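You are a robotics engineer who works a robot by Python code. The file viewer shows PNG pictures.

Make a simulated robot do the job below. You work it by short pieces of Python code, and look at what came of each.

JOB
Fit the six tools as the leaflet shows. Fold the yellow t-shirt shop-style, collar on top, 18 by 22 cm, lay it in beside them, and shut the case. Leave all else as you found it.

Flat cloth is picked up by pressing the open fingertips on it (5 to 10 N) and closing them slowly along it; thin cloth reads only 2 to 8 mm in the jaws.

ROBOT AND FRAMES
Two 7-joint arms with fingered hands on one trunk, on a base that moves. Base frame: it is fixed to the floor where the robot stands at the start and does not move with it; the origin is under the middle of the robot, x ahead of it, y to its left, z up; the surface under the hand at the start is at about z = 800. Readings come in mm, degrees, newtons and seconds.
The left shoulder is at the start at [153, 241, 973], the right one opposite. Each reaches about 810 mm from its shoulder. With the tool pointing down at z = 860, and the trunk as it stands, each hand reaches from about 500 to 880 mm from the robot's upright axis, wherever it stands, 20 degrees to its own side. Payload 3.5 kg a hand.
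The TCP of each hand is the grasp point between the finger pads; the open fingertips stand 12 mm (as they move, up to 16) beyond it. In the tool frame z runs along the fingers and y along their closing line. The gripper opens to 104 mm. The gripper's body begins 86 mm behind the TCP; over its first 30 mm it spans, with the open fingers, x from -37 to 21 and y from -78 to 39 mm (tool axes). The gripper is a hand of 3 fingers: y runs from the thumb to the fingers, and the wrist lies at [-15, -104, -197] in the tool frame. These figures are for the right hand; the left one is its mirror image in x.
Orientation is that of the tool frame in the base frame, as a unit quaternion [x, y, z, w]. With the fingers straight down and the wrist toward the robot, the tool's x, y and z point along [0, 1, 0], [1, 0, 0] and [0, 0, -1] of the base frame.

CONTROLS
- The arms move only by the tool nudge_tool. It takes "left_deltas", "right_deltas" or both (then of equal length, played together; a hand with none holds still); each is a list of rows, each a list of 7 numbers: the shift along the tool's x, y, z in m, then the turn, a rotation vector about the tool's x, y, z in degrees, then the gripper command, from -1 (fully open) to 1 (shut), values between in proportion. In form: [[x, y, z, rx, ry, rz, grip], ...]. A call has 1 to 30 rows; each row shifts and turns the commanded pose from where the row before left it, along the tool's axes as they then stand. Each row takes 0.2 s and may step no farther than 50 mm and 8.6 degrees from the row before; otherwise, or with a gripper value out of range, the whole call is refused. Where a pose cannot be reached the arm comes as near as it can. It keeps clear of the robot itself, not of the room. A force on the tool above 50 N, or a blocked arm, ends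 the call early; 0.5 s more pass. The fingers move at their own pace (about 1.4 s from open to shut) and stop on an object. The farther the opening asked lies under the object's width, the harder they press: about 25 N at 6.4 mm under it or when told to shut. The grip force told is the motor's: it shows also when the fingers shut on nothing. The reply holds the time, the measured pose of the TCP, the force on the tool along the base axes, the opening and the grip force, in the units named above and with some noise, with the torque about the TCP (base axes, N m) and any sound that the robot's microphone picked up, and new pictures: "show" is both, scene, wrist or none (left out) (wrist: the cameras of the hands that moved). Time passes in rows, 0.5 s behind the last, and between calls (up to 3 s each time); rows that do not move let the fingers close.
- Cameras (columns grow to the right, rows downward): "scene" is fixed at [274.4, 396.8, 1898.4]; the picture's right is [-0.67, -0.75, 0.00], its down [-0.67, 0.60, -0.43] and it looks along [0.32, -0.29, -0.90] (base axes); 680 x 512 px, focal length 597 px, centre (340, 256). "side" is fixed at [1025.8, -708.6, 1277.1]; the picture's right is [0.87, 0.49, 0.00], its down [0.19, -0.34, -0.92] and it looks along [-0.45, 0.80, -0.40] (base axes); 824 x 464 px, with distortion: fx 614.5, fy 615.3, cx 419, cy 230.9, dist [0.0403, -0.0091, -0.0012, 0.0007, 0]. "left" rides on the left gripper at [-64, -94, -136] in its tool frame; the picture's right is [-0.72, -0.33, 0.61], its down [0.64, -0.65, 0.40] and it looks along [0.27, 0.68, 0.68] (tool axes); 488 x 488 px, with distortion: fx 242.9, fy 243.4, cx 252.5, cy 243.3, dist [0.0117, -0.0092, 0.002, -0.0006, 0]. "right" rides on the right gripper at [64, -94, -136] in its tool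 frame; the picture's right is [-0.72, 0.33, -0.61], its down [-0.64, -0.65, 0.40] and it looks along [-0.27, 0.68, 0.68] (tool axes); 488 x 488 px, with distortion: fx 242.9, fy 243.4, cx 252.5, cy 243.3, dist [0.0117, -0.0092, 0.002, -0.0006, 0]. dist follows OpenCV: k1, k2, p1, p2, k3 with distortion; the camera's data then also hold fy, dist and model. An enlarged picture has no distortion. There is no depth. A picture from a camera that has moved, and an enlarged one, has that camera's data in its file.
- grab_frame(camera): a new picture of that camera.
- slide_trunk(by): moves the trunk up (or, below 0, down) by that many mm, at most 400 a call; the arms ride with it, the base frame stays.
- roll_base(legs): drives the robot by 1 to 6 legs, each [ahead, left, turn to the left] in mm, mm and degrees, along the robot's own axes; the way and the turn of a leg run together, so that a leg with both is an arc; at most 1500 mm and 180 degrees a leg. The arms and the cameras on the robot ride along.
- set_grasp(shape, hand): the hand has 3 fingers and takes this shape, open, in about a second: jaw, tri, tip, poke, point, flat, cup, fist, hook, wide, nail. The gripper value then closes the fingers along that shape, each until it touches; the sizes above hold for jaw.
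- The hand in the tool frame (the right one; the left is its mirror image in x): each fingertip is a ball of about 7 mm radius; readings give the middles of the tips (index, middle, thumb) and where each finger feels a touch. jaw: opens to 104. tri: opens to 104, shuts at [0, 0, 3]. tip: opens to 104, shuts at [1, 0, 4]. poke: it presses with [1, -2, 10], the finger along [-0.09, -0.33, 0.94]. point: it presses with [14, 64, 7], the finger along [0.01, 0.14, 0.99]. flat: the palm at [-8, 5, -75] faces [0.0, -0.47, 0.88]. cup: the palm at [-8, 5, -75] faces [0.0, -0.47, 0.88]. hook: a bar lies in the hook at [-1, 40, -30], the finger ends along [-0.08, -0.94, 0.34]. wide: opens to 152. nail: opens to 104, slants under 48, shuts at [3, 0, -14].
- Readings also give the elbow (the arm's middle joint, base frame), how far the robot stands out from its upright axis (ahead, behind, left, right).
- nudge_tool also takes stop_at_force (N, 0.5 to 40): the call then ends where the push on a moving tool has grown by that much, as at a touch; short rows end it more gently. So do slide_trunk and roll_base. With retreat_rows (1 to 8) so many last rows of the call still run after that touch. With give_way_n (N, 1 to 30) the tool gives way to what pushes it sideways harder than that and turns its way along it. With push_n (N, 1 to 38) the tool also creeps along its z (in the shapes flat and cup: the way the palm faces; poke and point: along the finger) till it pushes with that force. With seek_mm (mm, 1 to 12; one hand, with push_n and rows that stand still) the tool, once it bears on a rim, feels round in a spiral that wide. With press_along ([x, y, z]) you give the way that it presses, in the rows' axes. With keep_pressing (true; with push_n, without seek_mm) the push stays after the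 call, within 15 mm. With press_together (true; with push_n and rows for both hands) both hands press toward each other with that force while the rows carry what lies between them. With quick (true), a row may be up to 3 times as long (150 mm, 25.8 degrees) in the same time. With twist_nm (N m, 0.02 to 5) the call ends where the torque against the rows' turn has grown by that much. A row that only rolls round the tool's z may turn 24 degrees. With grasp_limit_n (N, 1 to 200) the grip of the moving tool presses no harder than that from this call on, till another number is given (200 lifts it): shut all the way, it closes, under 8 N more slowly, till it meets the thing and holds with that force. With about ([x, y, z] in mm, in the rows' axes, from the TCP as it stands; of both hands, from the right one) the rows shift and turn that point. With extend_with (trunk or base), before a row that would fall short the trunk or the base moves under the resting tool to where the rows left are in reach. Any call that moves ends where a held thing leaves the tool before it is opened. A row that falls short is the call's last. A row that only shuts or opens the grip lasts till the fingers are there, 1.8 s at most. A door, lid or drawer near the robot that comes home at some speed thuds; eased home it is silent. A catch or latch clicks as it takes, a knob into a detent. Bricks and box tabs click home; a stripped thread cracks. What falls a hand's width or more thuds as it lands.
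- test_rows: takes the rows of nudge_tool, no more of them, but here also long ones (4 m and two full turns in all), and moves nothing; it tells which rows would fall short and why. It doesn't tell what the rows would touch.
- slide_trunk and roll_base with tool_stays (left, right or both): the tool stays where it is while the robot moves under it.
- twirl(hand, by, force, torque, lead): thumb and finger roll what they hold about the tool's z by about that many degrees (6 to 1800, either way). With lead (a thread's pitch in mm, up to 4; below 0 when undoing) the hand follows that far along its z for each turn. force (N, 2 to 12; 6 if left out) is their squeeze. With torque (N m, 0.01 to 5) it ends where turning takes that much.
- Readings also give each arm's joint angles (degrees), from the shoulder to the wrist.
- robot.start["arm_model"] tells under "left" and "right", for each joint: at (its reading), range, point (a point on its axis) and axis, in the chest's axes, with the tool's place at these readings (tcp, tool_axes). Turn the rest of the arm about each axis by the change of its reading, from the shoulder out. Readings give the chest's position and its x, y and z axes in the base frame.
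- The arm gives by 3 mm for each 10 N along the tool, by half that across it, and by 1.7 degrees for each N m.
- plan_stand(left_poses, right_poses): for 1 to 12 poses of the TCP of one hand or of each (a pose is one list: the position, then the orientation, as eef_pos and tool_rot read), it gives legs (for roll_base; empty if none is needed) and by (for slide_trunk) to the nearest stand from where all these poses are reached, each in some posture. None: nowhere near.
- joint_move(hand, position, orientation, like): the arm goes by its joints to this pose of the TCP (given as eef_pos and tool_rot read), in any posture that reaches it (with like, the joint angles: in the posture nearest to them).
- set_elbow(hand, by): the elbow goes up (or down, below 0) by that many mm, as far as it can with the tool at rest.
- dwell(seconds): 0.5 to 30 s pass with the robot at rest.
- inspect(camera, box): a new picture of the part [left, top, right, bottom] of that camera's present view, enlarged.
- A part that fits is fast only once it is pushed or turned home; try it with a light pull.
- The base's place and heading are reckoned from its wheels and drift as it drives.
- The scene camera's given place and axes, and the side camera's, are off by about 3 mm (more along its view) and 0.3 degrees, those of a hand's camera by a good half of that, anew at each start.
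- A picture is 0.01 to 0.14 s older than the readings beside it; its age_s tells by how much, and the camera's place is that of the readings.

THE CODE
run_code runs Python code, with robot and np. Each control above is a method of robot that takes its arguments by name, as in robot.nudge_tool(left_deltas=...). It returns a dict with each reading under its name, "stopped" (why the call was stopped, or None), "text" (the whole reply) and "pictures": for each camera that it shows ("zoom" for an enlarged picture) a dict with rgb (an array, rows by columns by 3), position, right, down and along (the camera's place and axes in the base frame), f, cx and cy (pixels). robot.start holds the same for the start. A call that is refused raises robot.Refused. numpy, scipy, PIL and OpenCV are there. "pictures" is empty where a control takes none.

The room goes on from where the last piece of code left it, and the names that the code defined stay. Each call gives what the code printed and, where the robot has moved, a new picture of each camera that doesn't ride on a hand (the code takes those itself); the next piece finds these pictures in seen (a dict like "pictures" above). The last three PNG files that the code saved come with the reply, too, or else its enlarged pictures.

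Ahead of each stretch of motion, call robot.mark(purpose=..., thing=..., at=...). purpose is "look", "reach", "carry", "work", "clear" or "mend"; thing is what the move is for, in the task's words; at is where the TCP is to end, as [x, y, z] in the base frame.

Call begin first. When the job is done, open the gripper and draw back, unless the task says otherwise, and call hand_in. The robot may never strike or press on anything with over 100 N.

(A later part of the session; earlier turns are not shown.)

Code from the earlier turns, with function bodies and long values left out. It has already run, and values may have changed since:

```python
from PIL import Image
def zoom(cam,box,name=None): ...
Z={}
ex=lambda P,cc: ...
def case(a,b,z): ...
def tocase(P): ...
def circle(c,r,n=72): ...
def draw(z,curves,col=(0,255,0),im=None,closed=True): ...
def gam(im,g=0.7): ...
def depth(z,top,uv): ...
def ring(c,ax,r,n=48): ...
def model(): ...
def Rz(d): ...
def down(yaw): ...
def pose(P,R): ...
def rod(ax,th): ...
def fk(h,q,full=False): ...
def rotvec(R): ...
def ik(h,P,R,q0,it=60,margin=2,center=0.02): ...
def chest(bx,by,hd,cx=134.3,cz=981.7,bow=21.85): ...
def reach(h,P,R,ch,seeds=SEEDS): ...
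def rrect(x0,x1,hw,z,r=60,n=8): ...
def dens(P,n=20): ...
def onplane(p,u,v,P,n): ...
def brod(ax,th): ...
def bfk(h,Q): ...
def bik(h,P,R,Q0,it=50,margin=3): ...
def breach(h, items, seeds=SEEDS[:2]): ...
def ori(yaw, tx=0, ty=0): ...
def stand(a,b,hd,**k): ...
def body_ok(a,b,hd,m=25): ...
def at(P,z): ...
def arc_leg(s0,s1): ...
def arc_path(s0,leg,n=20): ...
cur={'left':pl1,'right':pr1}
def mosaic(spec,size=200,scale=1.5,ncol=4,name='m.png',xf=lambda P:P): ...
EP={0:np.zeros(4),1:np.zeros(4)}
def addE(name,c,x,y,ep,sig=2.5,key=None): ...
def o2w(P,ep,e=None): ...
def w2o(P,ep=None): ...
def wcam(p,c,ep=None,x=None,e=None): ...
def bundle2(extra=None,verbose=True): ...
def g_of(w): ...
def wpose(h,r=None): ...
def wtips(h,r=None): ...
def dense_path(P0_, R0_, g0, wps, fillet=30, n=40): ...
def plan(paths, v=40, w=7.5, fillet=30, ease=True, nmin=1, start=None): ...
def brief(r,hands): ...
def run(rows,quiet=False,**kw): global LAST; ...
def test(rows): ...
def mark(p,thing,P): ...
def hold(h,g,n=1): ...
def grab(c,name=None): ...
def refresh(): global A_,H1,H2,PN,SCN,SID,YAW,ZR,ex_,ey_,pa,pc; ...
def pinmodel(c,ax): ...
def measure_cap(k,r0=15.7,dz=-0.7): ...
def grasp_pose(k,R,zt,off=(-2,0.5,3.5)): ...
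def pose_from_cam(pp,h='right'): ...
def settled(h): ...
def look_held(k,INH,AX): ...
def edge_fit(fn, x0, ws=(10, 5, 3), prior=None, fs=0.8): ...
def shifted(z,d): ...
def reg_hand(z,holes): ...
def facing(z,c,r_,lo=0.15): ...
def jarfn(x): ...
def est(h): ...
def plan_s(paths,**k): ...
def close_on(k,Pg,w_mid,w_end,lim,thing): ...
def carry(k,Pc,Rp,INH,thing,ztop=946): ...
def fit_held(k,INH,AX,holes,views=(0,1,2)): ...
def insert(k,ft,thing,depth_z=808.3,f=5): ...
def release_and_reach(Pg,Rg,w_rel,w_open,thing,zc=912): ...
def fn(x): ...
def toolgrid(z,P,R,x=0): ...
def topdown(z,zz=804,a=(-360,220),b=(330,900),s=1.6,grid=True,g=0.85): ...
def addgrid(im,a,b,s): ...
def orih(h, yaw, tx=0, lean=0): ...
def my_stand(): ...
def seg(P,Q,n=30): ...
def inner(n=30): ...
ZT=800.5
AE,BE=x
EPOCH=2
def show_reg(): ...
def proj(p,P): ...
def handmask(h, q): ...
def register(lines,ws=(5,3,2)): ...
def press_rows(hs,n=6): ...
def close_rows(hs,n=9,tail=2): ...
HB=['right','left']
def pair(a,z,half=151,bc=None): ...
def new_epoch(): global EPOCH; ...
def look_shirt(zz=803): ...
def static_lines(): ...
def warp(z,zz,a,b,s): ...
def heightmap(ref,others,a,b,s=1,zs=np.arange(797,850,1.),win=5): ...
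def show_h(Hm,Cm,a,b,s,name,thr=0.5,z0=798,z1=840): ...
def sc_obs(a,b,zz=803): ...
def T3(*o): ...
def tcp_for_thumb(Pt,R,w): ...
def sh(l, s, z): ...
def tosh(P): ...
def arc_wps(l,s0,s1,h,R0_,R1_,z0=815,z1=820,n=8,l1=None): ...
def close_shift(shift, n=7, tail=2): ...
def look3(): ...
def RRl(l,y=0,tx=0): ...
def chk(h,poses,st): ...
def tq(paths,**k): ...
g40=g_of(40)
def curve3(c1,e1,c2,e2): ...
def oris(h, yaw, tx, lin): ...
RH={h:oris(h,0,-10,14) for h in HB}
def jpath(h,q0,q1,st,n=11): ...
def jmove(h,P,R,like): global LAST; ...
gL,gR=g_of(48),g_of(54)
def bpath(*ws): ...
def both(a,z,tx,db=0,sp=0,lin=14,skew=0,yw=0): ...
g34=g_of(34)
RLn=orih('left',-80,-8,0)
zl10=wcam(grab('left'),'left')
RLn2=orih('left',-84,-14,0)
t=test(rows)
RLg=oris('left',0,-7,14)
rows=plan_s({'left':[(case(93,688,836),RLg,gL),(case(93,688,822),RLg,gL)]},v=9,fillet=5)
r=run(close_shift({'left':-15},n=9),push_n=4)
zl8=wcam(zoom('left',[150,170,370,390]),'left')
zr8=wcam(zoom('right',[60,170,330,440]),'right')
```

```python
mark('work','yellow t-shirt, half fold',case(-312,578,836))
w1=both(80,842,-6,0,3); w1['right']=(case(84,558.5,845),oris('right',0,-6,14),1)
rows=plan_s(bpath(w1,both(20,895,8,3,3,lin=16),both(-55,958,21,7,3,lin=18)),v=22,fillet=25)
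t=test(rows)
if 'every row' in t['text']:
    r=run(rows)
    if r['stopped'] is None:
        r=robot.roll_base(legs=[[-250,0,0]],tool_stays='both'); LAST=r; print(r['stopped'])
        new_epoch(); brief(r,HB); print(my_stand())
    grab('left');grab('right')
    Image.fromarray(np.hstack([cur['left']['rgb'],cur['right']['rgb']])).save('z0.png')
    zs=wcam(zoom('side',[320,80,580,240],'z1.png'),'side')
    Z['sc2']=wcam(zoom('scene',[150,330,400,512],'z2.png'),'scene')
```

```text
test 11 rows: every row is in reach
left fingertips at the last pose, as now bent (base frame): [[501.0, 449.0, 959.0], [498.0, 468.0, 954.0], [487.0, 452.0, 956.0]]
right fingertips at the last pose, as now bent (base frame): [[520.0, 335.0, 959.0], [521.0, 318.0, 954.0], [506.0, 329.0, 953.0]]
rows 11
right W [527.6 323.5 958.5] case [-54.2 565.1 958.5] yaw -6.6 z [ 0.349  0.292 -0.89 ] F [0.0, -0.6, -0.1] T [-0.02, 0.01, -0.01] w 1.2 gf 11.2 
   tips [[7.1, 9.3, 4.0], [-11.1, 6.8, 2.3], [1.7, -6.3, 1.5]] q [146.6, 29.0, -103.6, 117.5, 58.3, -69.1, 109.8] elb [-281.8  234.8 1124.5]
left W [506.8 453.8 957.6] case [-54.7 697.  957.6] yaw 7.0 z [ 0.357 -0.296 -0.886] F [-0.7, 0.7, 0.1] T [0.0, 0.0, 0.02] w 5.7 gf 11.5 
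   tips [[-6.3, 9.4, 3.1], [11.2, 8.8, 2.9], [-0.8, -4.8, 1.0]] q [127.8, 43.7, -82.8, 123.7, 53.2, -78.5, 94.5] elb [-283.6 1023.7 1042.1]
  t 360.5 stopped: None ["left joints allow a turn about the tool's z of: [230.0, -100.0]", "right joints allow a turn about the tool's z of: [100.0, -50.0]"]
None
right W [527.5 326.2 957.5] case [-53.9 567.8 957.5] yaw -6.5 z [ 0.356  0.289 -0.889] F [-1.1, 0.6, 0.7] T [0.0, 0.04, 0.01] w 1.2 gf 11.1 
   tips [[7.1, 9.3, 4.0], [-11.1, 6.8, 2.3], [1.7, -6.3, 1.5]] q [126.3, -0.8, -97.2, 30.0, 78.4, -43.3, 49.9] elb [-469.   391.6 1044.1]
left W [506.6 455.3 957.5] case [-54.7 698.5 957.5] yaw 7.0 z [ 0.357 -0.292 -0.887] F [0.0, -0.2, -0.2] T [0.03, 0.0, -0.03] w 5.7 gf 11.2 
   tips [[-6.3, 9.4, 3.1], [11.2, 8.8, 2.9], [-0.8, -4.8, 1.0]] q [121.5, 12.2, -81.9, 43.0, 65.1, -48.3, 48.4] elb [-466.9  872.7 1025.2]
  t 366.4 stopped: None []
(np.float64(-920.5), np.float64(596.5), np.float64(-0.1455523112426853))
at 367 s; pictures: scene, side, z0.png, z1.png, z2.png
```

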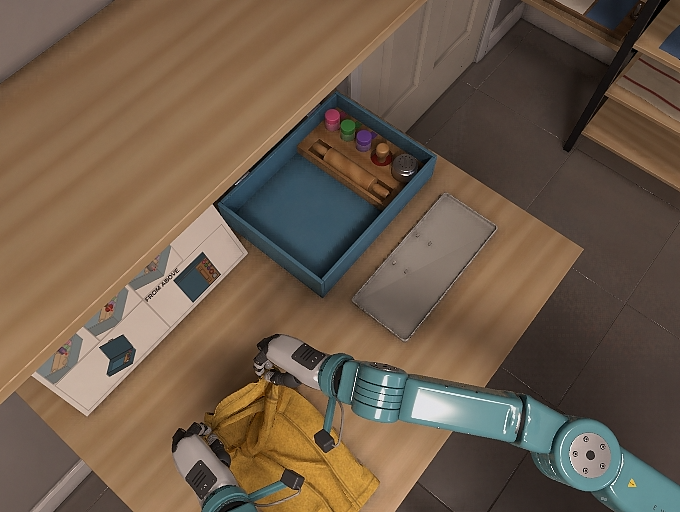

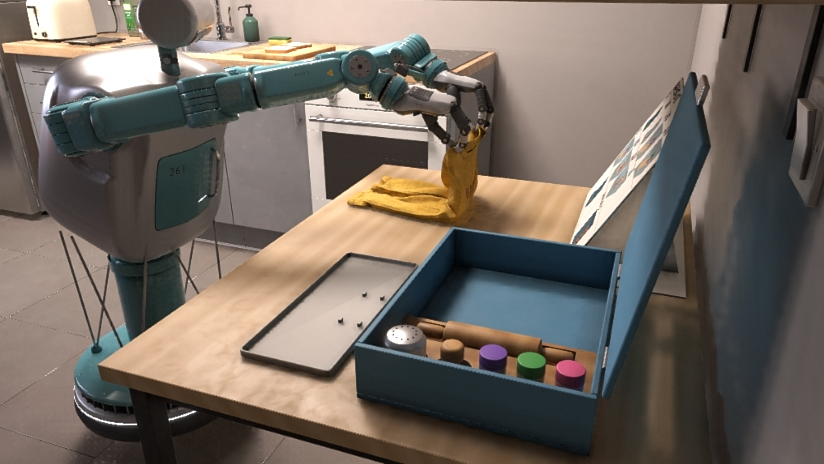

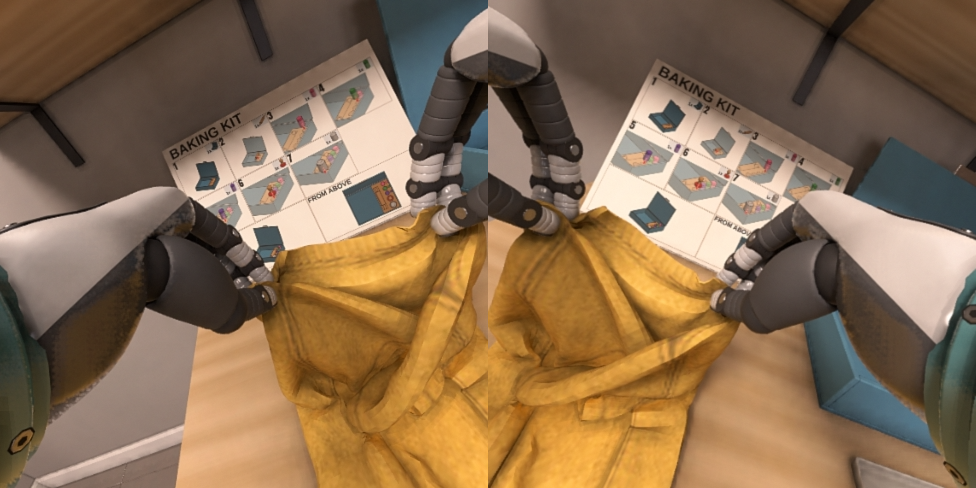

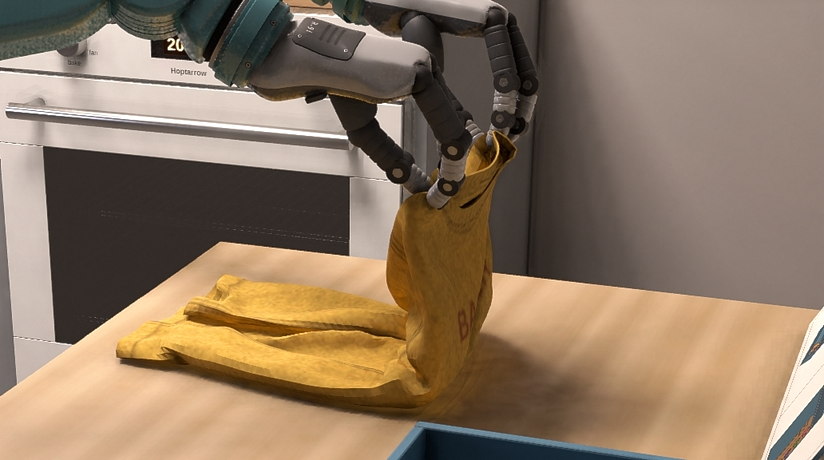

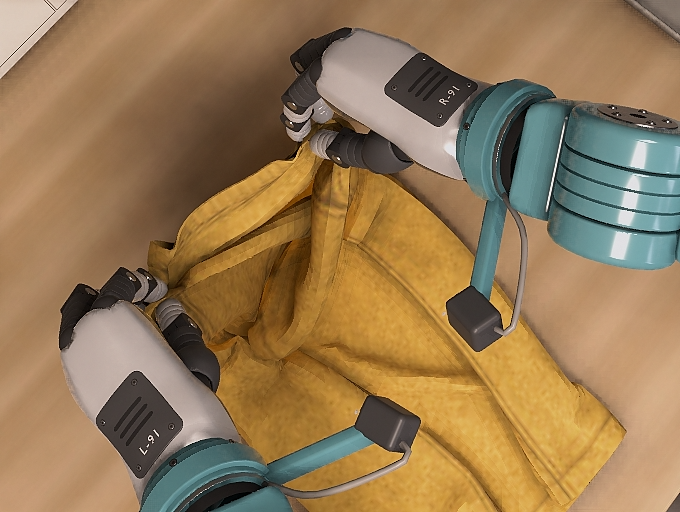

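```python
rows=plan_s(bpath(both(-108,974,26,10,3,lin=19),both(-170,940,30,13,3,lin=20,yw=1),both(-238,890,34,16,3,lin=20,yw=2,skew=1),both(-296,852,36,17,3,lin=20,yw=2,skew=2)),v=20,fillet=25)
t=test(rows)
if 'every row' in t['text']:
    r=run(rows)
    grab('left');grab('right')
    Image.fromarray(np.hstack([cur['left']['rgb'],cur['right']['rgb']])).save('z0.png')
    zs=wcam(zoom('side',[300,130,500,242],'z1.png'),'side')
    Z['sc2']=wcam(zoom('scene',[200,360,402,512]),'scene'); Image.fromarray(topdown(Z['sc2'],822,a=(-360,-40),b=(500,780),s=3)).save('z2.png')
```

```text
test 16 rows: every row is in reach
left fingertips at the last pose, as now bent (base frame): [[263.0, 425.0, 856.0], [261.0, 441.0, 850.0], [250.0, 426.0, 848.0]]
right fingertips at the last pose, as now bent (base frame): [[279.0, 305.0, 856.0], [280.0, 288.0, 849.0], [266.0, 300.0, 847.0]]
rows 16
right W [284.8 297.3 852.5] case [-298.1  576.5  852.5] yaw -11.6 z [ 0.576  0.305 -0.758] F [0.3, 0.6, -0.9] T [-0.01, -0.01, 0.02] w 0.6 gf 11.2 
   tips [[7.0, 8.8, 4.0], [-11.7, 6.9, 3.6], [1.7, -6.3, 1.5]] q [126.9, 24.3, -112.2, 126.0, 17.2, -84.7, 131.0] elb [-488.9  258.6 1038. ]
left W [268.7 425.7 851.7] case [-294.3  705.8  851.7] yaw 11.8 z [ 0.573 -0.295 -0.765] F [0.2, -0.3, -0.4] T [0.03, -0.03, -0.03] w 3.6 gf 11.4 
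   tips [[-5.4, 8.6, 4.1], [11.1, 7.9, 3.9], [-1.3, -5.2, 2.3]] q [105.9, 46.6, -91.0, 133.0, 9.7, -78.6, 108.7] elb [-534.6 1037.6  950.4]
  t 370.3 stopped: None ["left joints allow a turn about the tool's z of: [350.0, -80.0]", "right joints allow a turn about the tool's z of: [70.0, -360.0]"]
at 372 s; pictures: scene, side, z0.png, z1.png, z2.png
```

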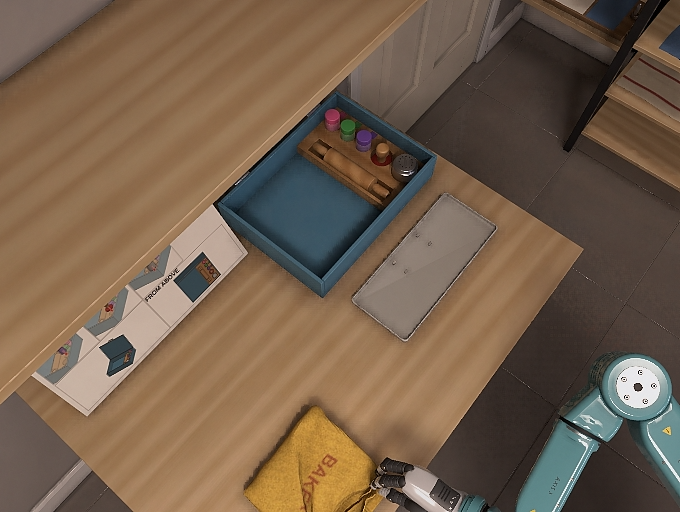

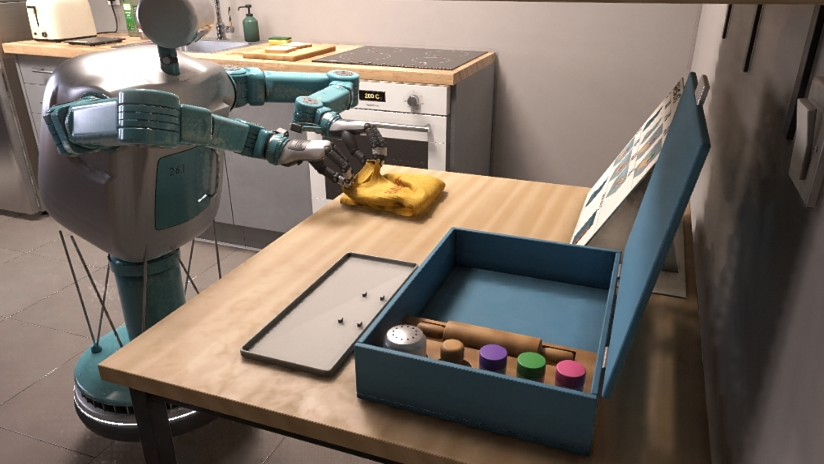

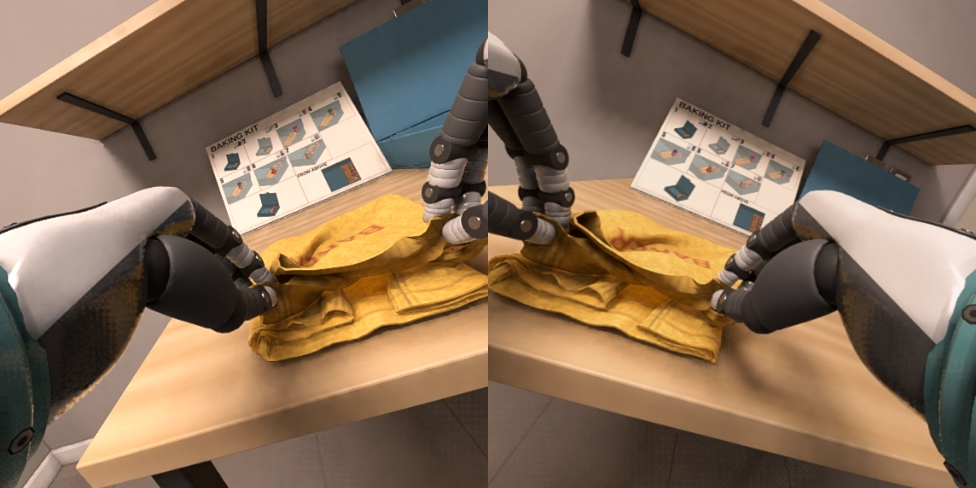

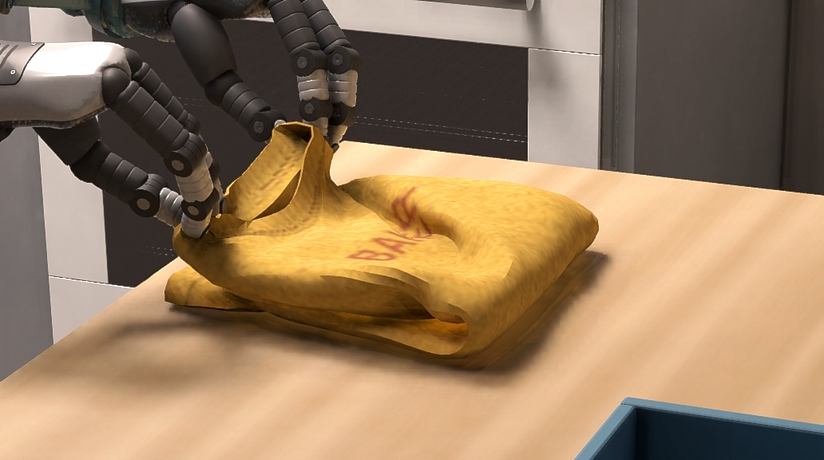

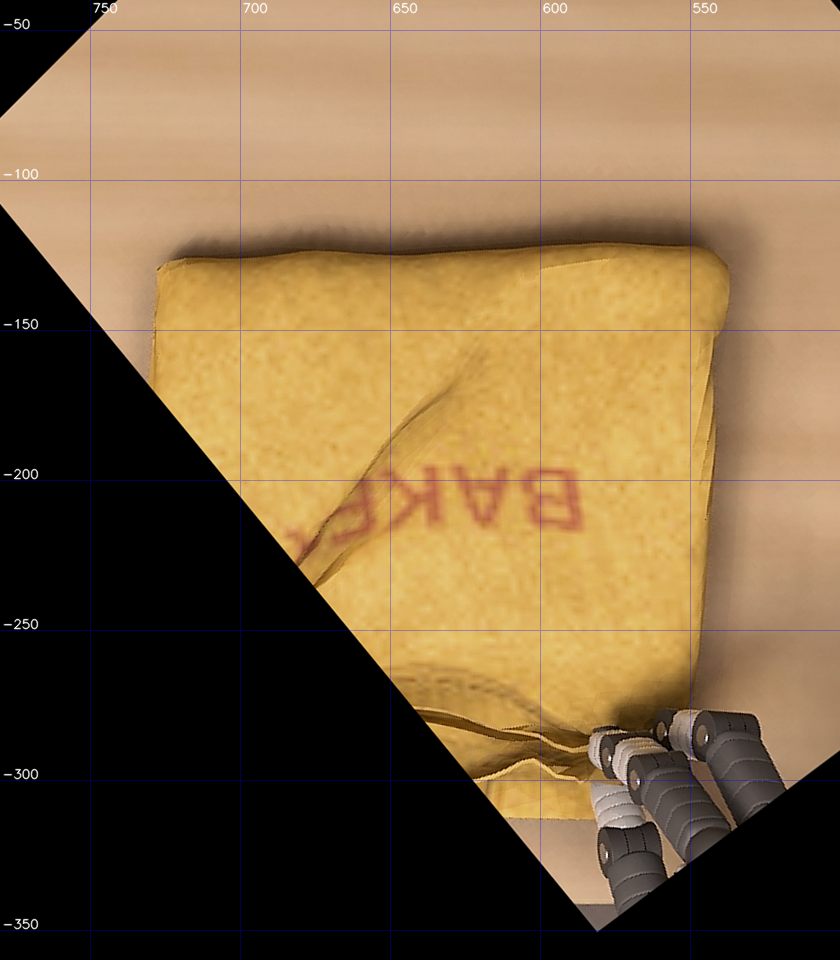

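```python
rows=plan_s(bpath(both(-305,843,36,17,4,lin=20,yw=2,skew=2),both(-311,833,36,17,4,lin=20,yw=2,skew=2)),v=7,fillet=5)
t=test(rows)
if 'every row' in t['text']:
    r=run(rows)
    mark('carry','yellow t-shirt, to the table edge',case(-375,576,833))
    r=robot.roll_base(legs=[[-64,0,0]]); LAST=r; print(r['stopped'])
    new_epoch(); brief(r,HB); print(my_stand())
    grab('left');grab('right')
    Image.fromarray(np.hstack([cur['left']['rgb'],cur['right']['rgb']])).save('z0.png')
    zs=wcam(zoom('side',[270,130,470,242],'z1.png'),'side')
    Z['sc2']=wcam(zoom('scene',[220,360,422,512]),'scene'); Image.fromarray(topdown(Z['sc2'],822,a=(-420,-100),b=(500,780),s=3)).save('z2.png')
```

```text
test 5 rows: every row is in reach
left fingertips at the last pose, as now bent (base frame): [[247.0, 424.0, 835.0], [245.0, 439.0, 829.0], [236.0, 425.0, 828.0]]
right fingertips at the last pose, as now bent (base frame): [[264.0, 300.0, 837.0], [265.0, 283.0, 830.0], [251.0, 296.0, 828.0]]
rows 5
right W [270.4 292.7 833.4] case [-313.1  574.1  833.4] yaw -12.2 z [ 0.579  0.298 -0.759] F [1.0, -0.7, 0.6] T [0.01, -0.03, 0.02] w 0.6 gf 10.8 
   tips [[7.0, 8.8, 4.0], [-11.7, 6.9, 3.6], [1.7, -6.3, 1.5]] q [125.4, 23.2, -114.3, 128.5, 14.8, -88.7, 133.8] elb [-483.2  261.1 1023.3]
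left W [253.3 426.4 833.8] case [-309.4  708.9  833.8] yaw 11.9 z [ 0.583 -0.299 -0.755] F [1.1, -0.4, 0.9] T [0.04, 0.01, 0.02] w 3.5 gf 11.5 
   tips [[-5.4, 8.6, 4.1], [11.1, 7.9, 3.9], [-1.3, -5.2, 2.3]] q [102.6, 47.5, -92.5, 135.9, 4.3, -80.5, 110.2] elb [-544.1 1043.4  932.9]
  t 374.5 stopped: None ["left joints allow a turn about the tool's z of: [350.0, -70.0]", "right joints allow a turn about the tool's z of: [60.0, -360.0]"]
None
right W [208.4 281.1 833.4] case [-376.1  572.2  833.4] yaw -12.2 z [ 0.579  0.295 -0.76 ] F [-0.3, 0.4, 0.3] T [0.02, 0.01, -0.02] w 0.6 gf 11.1 
   tips [[7.0, 8.8, 4.0], [-11.7, 6.9, 3.6], [1.7, -6.3, 1.5]] q [125.5, 23.2, -114.2, 128.5, 14.9, -88.6, 133.8] elb [-544.4  260.7 1025. ]
left W [191.5 416.6 833.8] case [-371.9  708.7  833.8] yaw 11.9 z [ 0.583 -0.299 -0.755] F [0.1, 0.7, -0.6] T [0.0, -0.01, 0.01] w 3.5 gf 11.5 
   tips [[-5.4, 8.6, 4.1], [11.1, 7.9, 3.9], [-1.3, -5.2, 2.3]] q [102.6, 47.5, -92.5, 136.0, 4.3, -80.5, 110.2] elb [-603.1 1040.8  934.4]
  t 375.9 stopped: None []
(np.float64(-982.2), np.float64(597.6), np.float64(0.05444768875731576))
at 376 s; pictures: scene, side, z0.png, z1.png, z2.png
```

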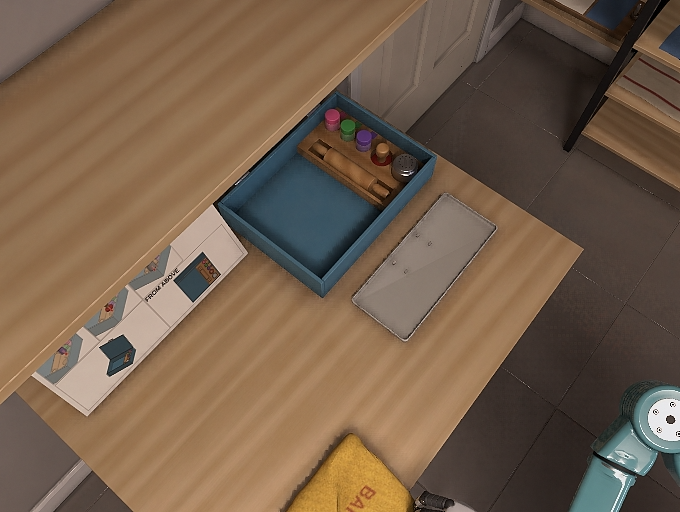

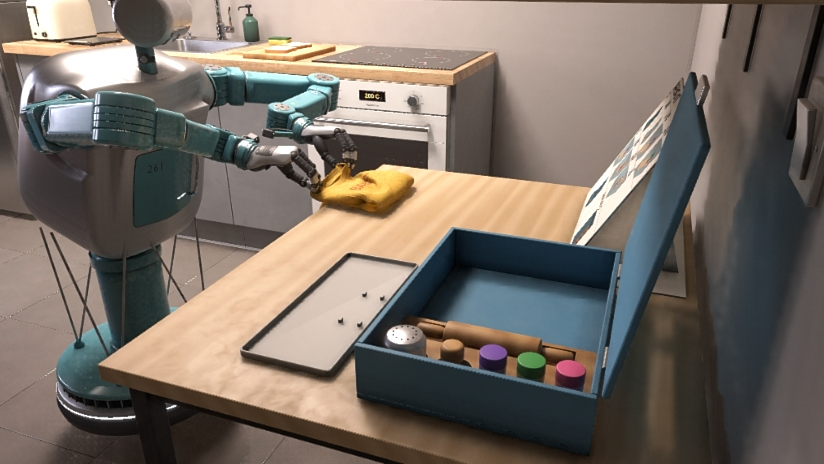

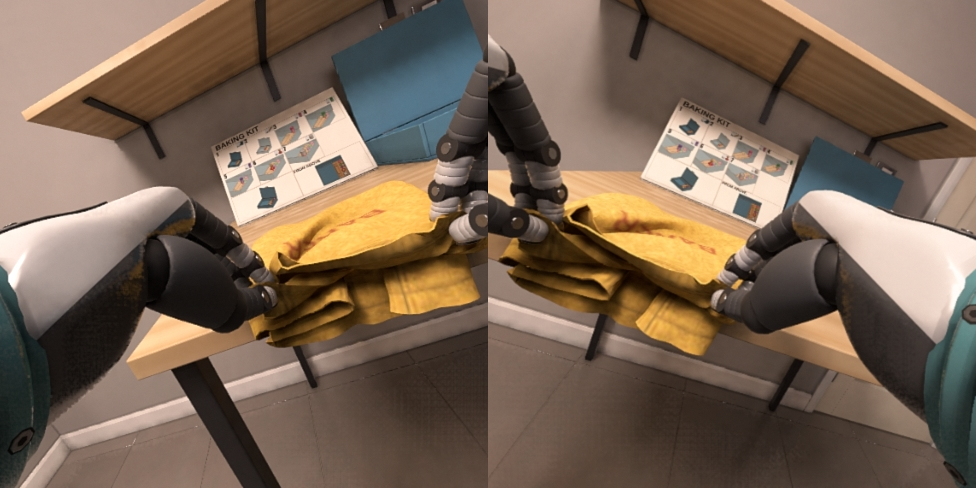

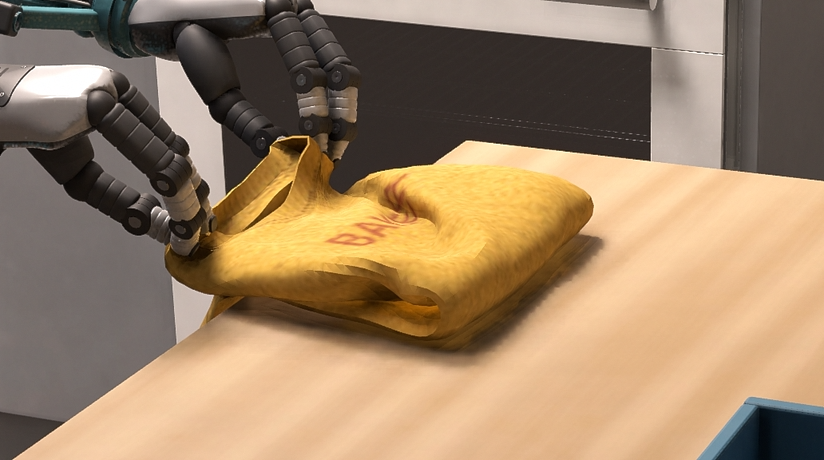

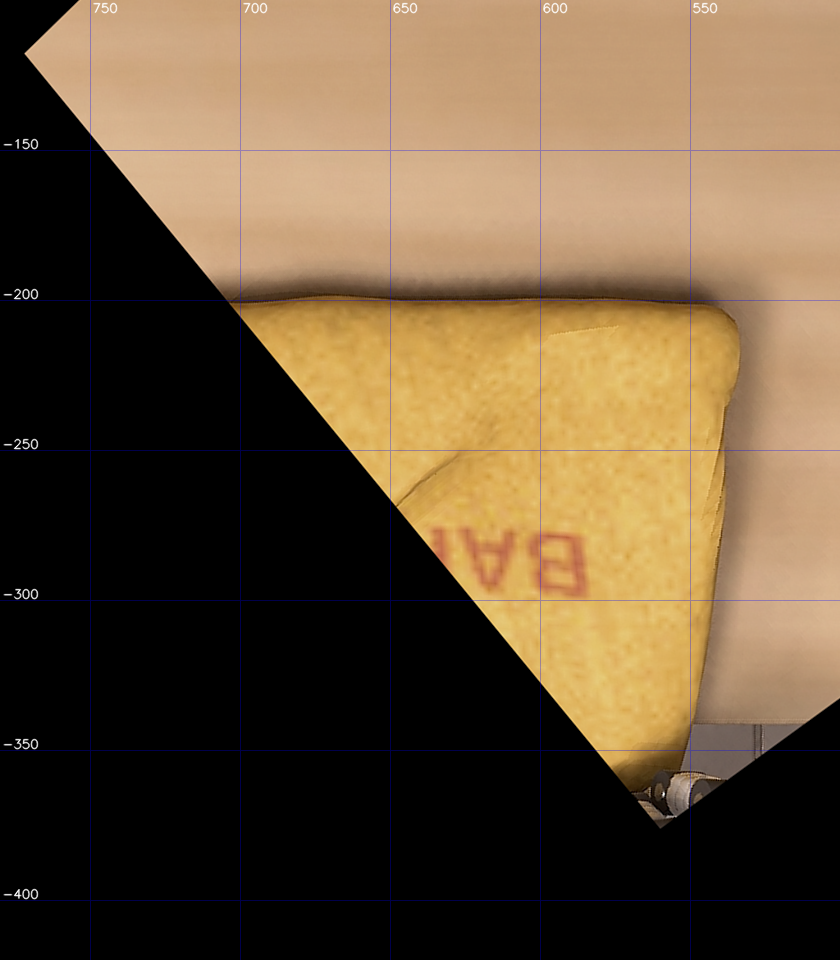

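```python
print(AE,BE,ZT)
L=static_lines()
lines=[L[0],L[1],L[2],L[3],L[4],L[5],seg(case(AE,755,ZT),case(AE,855,ZT)),seg(case(AE,380,ZT),case(AE,520,ZT))]
e_before=EP[EPOCH].copy()
ims=[draw(wcam(cur[h],h),lines,closed=False) for h in ['left','right']]
Image.fromarray(np.hstack(ims)).resize((1600,800),Image.BICUBIC).save('z0.png')
zl11=wcam(zoom('left',[230,170,488,428]),'left'); zr11=wcam(zoom('right',[0,160,270,430]),'right')
Image.fromarray(gam(np.hstack([zl11['rgb'],zr11['rgb']]),0.75)).resize((1600,800),Image.BICUBIC).save('z1.png')
```

```text
-341.8819126334588 866.1059947328519 800.5
at 376 s; pictures: z0.png, z1.png
```

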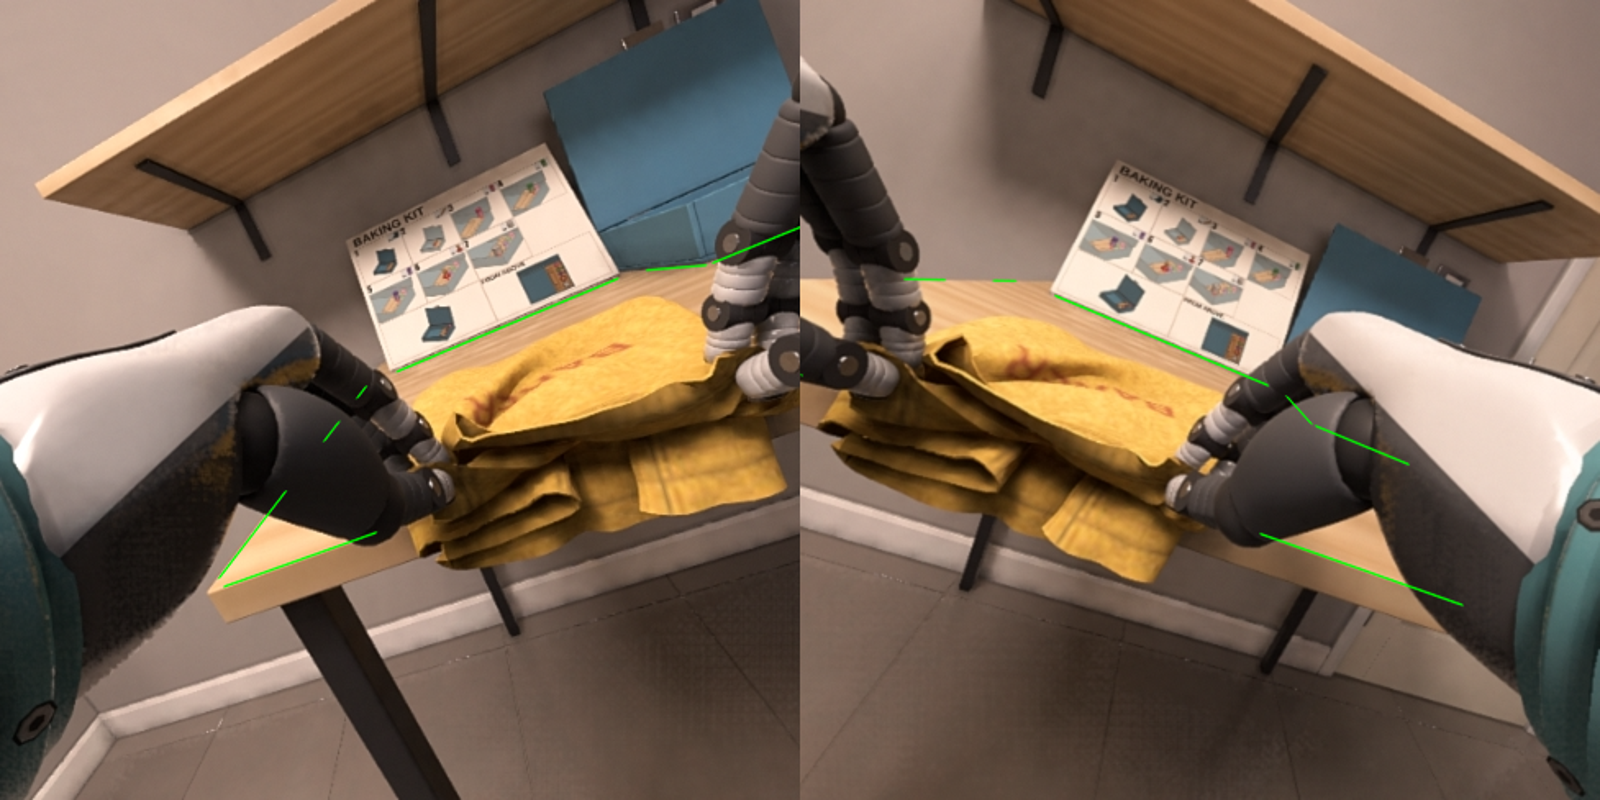

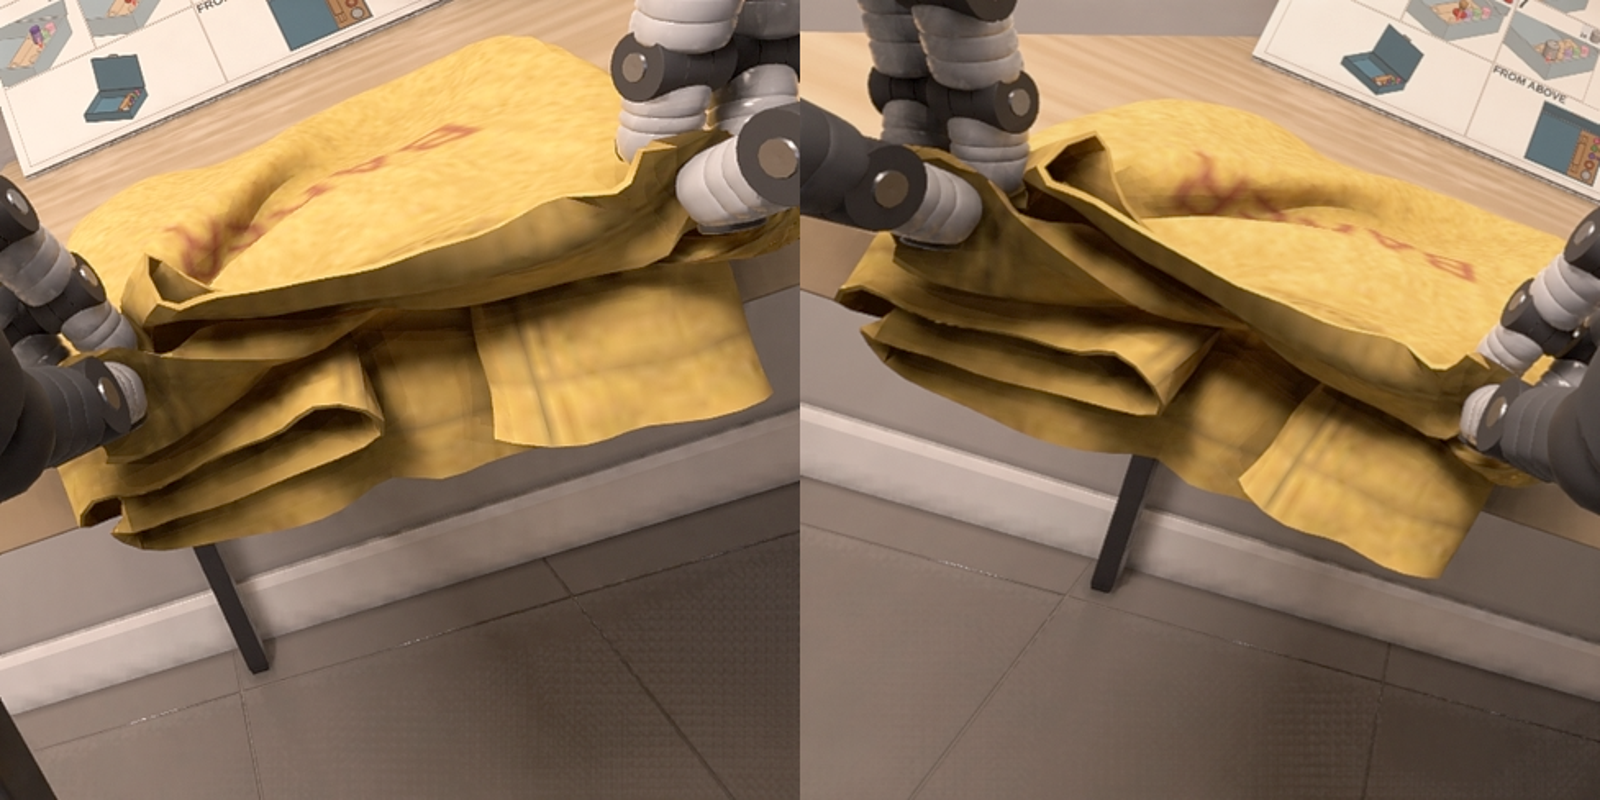

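```python
k=488/800
def LR(l,r): return T3((zl11,l[0]*k,l[1]*k),(zr11,(r[0]-800)*k,r[1]*k))
print('R hem corner',LR((772,396),(1440,577)))
print('R flap edge',LR((495,438),(1241,481)))
print('L flap edge',LR((383,425),(1160,413)))
print('L corner low',LR((112,535),(861,334)))
print('L corner top',LR((78,518),(836,294)))
print('tipL',LR((149,255),(1098,132)), LR((128,322),(1025,170)))
zs=wcam(zoom('side',[295,165,365,235]),'side'); print(zs['rgb'].shape); Image.fromarray(gam(zs['rgb'],0.75)).save('z0.png')
print(T3((zl11,772*k,396*k),(zr11,640*k,577*k)))
```

```text
R hem corner (array([-368.2,  569.5,  771.1]), [0.3, 0.3])
R flap edge (array([-366.6,  627.8,  780.7]), [0.3, 0.3])
L flap edge (array([-368.9,  651.1,  794.4]), [0.8, 0.8])
L corner low (array([-356. ,  727. ,  780.1]), [0.6, 0.6])
L corner top (array([-357.6,  732.9,  789.7]), [0.5, 0.5])
tipL (array([-356. ,  687.4,  851.2]), [0.3, 0.3]) (array([-360.4,  698.2,  838.1]), [0.7, 0.7])
(460, 824, 3)
(array([-368.2,  569.5,  771.1]), [0.3, 0.3])
at 376 s; pictures: z0.png
```

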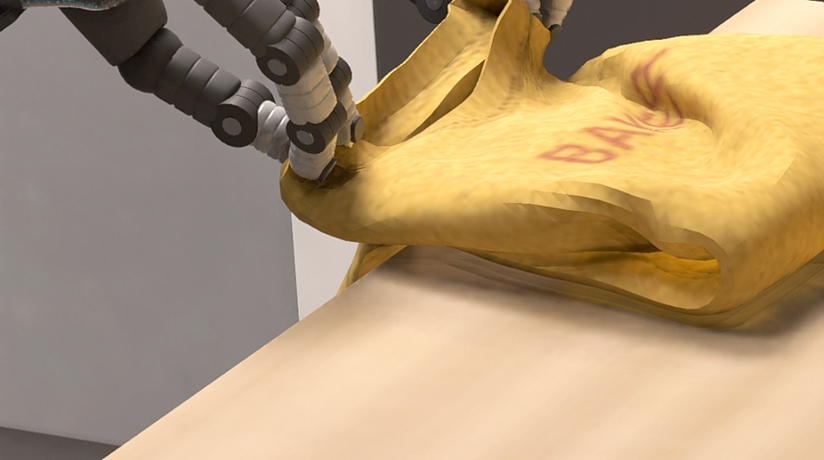

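```python
r=robot.roll_base(legs=[[-22,0,0]]); LAST=r; print(r['stopped'])
new_epoch(); brief(r,HB); print(my_stand())
zl11=wcam(zoom('left',[230,170,488,428]),'left'); zr11=wcam(zoom('right',[0,160,270,430]),'right')
Image.fromarray(gam(np.hstack([zl11['rgb'],zr11['rgb']]),0.75)).resize((1600,800),Image.BICUBIC).save('z1.png')
zs=wcam(zoom('side',[280,150,420,230]),'side'); Image.fromarray(gam(zs['rgb'],0.75)).save('z0.png')
```

```text
None
right W [187.3 278.3 833.6] case [-397.3  572.6  833.6] yaw -12.2 z [ 0.579  0.295 -0.76 ] F [-0.5, -0.1, -0.4] T [-0.01, 0.0, 0.0] w 0.6 gf 11.6 
   tips [[7.0, 8.8, 4.0], [-11.7, 6.9, 3.6], [1.7, -6.3, 1.5]] q [125.5, 23.2, -114.2, 128.5, 14.9, -88.6, 133.8] elb [-567.   262.  1027.9]
left W [170.1 413.3 833.6] case [-393.6  708.7  833.6] yaw 11.9 z [ 0.583 -0.299 -0.755] F [-0.5, -1.1, 1.4] T [0.0, 0.01, -0.01] w 3.5 gf 11.3 
   tips [[-5.4, 8.6, 4.1], [11.1, 7.9, 3.9], [-1.3, -5.2, 2.3]] q [102.6, 47.5, -92.4, 136.0, 4.3, -80.6, 110.2] elb [-627.4 1043.4  931.3]
  t 377.3 stopped: None []
(np.float64(-1002.6), np.float64(600.4), np.float64(-0.04555231124268566))
at 378 s; pictures: scene, side, z1.png, z0.png
```

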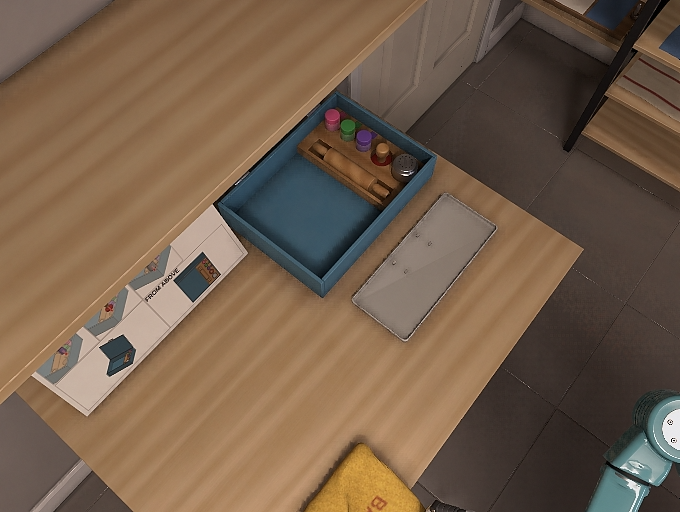

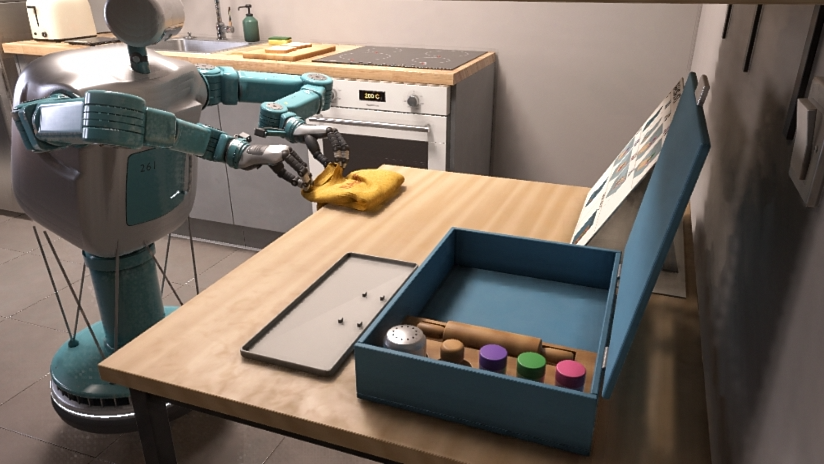

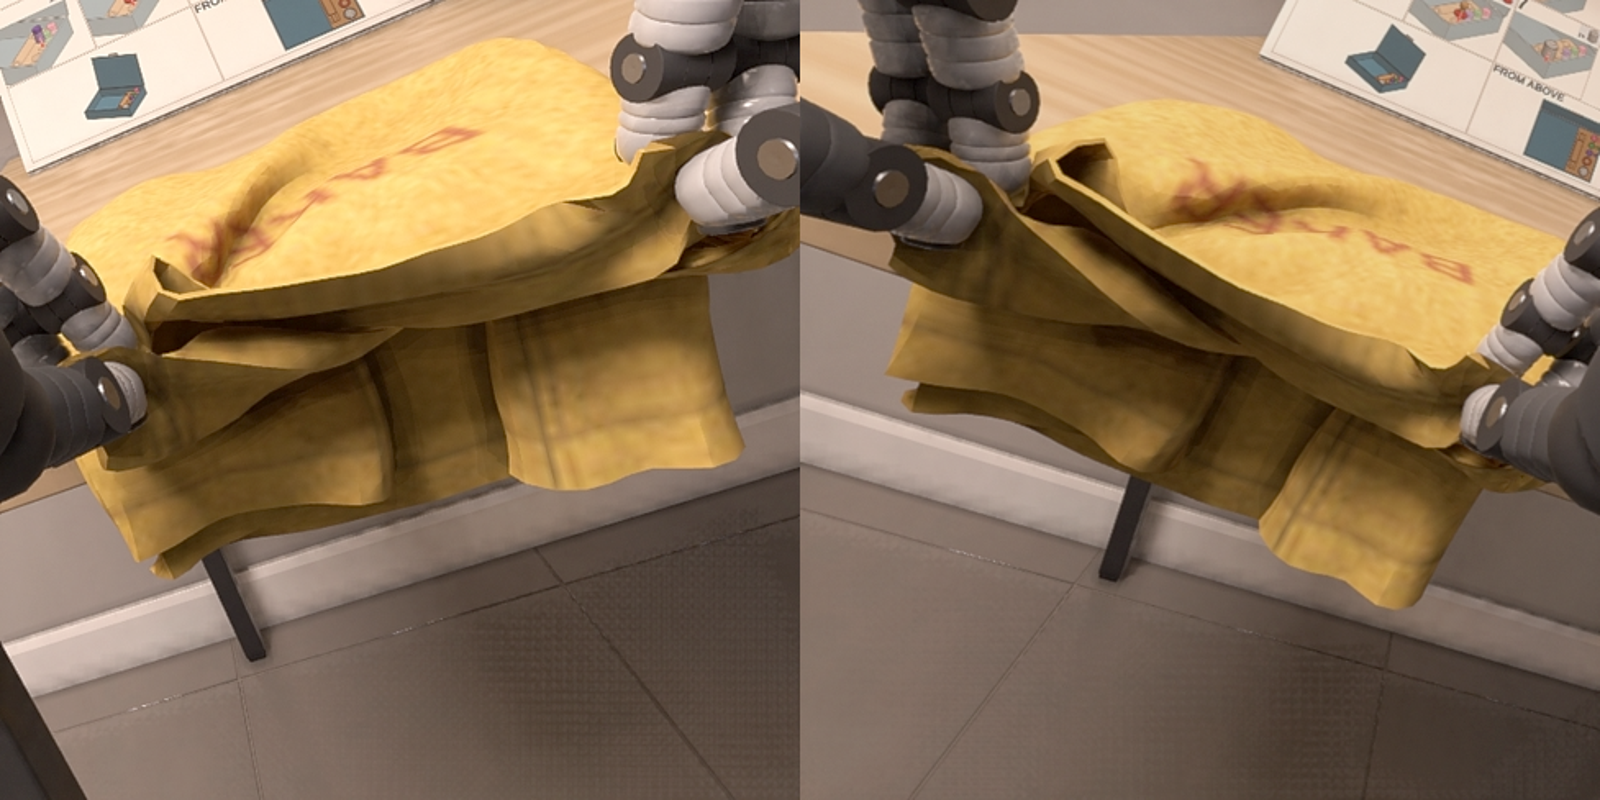

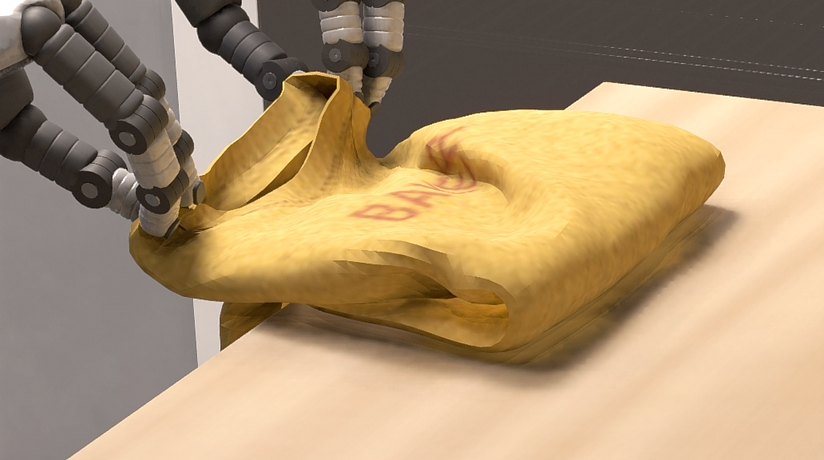

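```python
import inspect as _i
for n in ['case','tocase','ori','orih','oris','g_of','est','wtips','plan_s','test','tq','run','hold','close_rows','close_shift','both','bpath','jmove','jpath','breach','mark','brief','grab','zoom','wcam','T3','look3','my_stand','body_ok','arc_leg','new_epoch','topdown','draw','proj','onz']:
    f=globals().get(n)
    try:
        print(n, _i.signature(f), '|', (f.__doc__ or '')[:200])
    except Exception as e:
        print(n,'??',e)
print(LAST['text'])
look3()
```

```text
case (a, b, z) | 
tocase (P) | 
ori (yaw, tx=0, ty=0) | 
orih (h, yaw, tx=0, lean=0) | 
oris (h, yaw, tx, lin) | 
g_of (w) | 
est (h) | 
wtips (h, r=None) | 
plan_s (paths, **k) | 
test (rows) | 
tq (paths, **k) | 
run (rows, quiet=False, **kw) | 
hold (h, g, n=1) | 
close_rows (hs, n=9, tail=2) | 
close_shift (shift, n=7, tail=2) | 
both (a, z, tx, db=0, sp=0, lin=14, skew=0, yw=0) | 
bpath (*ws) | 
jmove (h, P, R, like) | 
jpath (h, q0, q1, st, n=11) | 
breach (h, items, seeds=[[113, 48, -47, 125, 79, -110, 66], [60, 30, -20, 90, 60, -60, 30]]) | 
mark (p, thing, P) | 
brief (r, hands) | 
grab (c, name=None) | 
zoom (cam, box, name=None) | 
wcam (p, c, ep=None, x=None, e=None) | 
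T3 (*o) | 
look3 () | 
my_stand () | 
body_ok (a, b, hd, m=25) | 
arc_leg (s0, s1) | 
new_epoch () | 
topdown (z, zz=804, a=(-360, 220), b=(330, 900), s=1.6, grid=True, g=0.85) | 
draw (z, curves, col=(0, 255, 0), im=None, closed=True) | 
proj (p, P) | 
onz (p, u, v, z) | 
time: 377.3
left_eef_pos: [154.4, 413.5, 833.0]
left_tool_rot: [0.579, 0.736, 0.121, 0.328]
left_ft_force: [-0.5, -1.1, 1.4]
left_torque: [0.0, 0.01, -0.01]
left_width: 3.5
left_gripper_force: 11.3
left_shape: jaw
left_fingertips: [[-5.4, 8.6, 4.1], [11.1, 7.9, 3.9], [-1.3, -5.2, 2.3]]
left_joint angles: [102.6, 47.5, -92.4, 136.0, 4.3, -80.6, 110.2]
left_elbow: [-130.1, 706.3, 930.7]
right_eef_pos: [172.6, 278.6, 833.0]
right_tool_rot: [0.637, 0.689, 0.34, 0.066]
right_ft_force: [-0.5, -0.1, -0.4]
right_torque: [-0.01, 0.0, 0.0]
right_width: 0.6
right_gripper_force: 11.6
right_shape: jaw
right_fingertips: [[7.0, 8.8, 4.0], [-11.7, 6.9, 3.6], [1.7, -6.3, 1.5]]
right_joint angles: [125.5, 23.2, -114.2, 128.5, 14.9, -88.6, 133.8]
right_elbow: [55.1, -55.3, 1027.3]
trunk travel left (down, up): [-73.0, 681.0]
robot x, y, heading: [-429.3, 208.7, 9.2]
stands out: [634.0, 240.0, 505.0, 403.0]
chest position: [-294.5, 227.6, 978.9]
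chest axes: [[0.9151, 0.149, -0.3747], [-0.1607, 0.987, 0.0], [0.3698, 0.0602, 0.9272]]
at 378 s; pictures: z1.png, z2.png, z0.png
```

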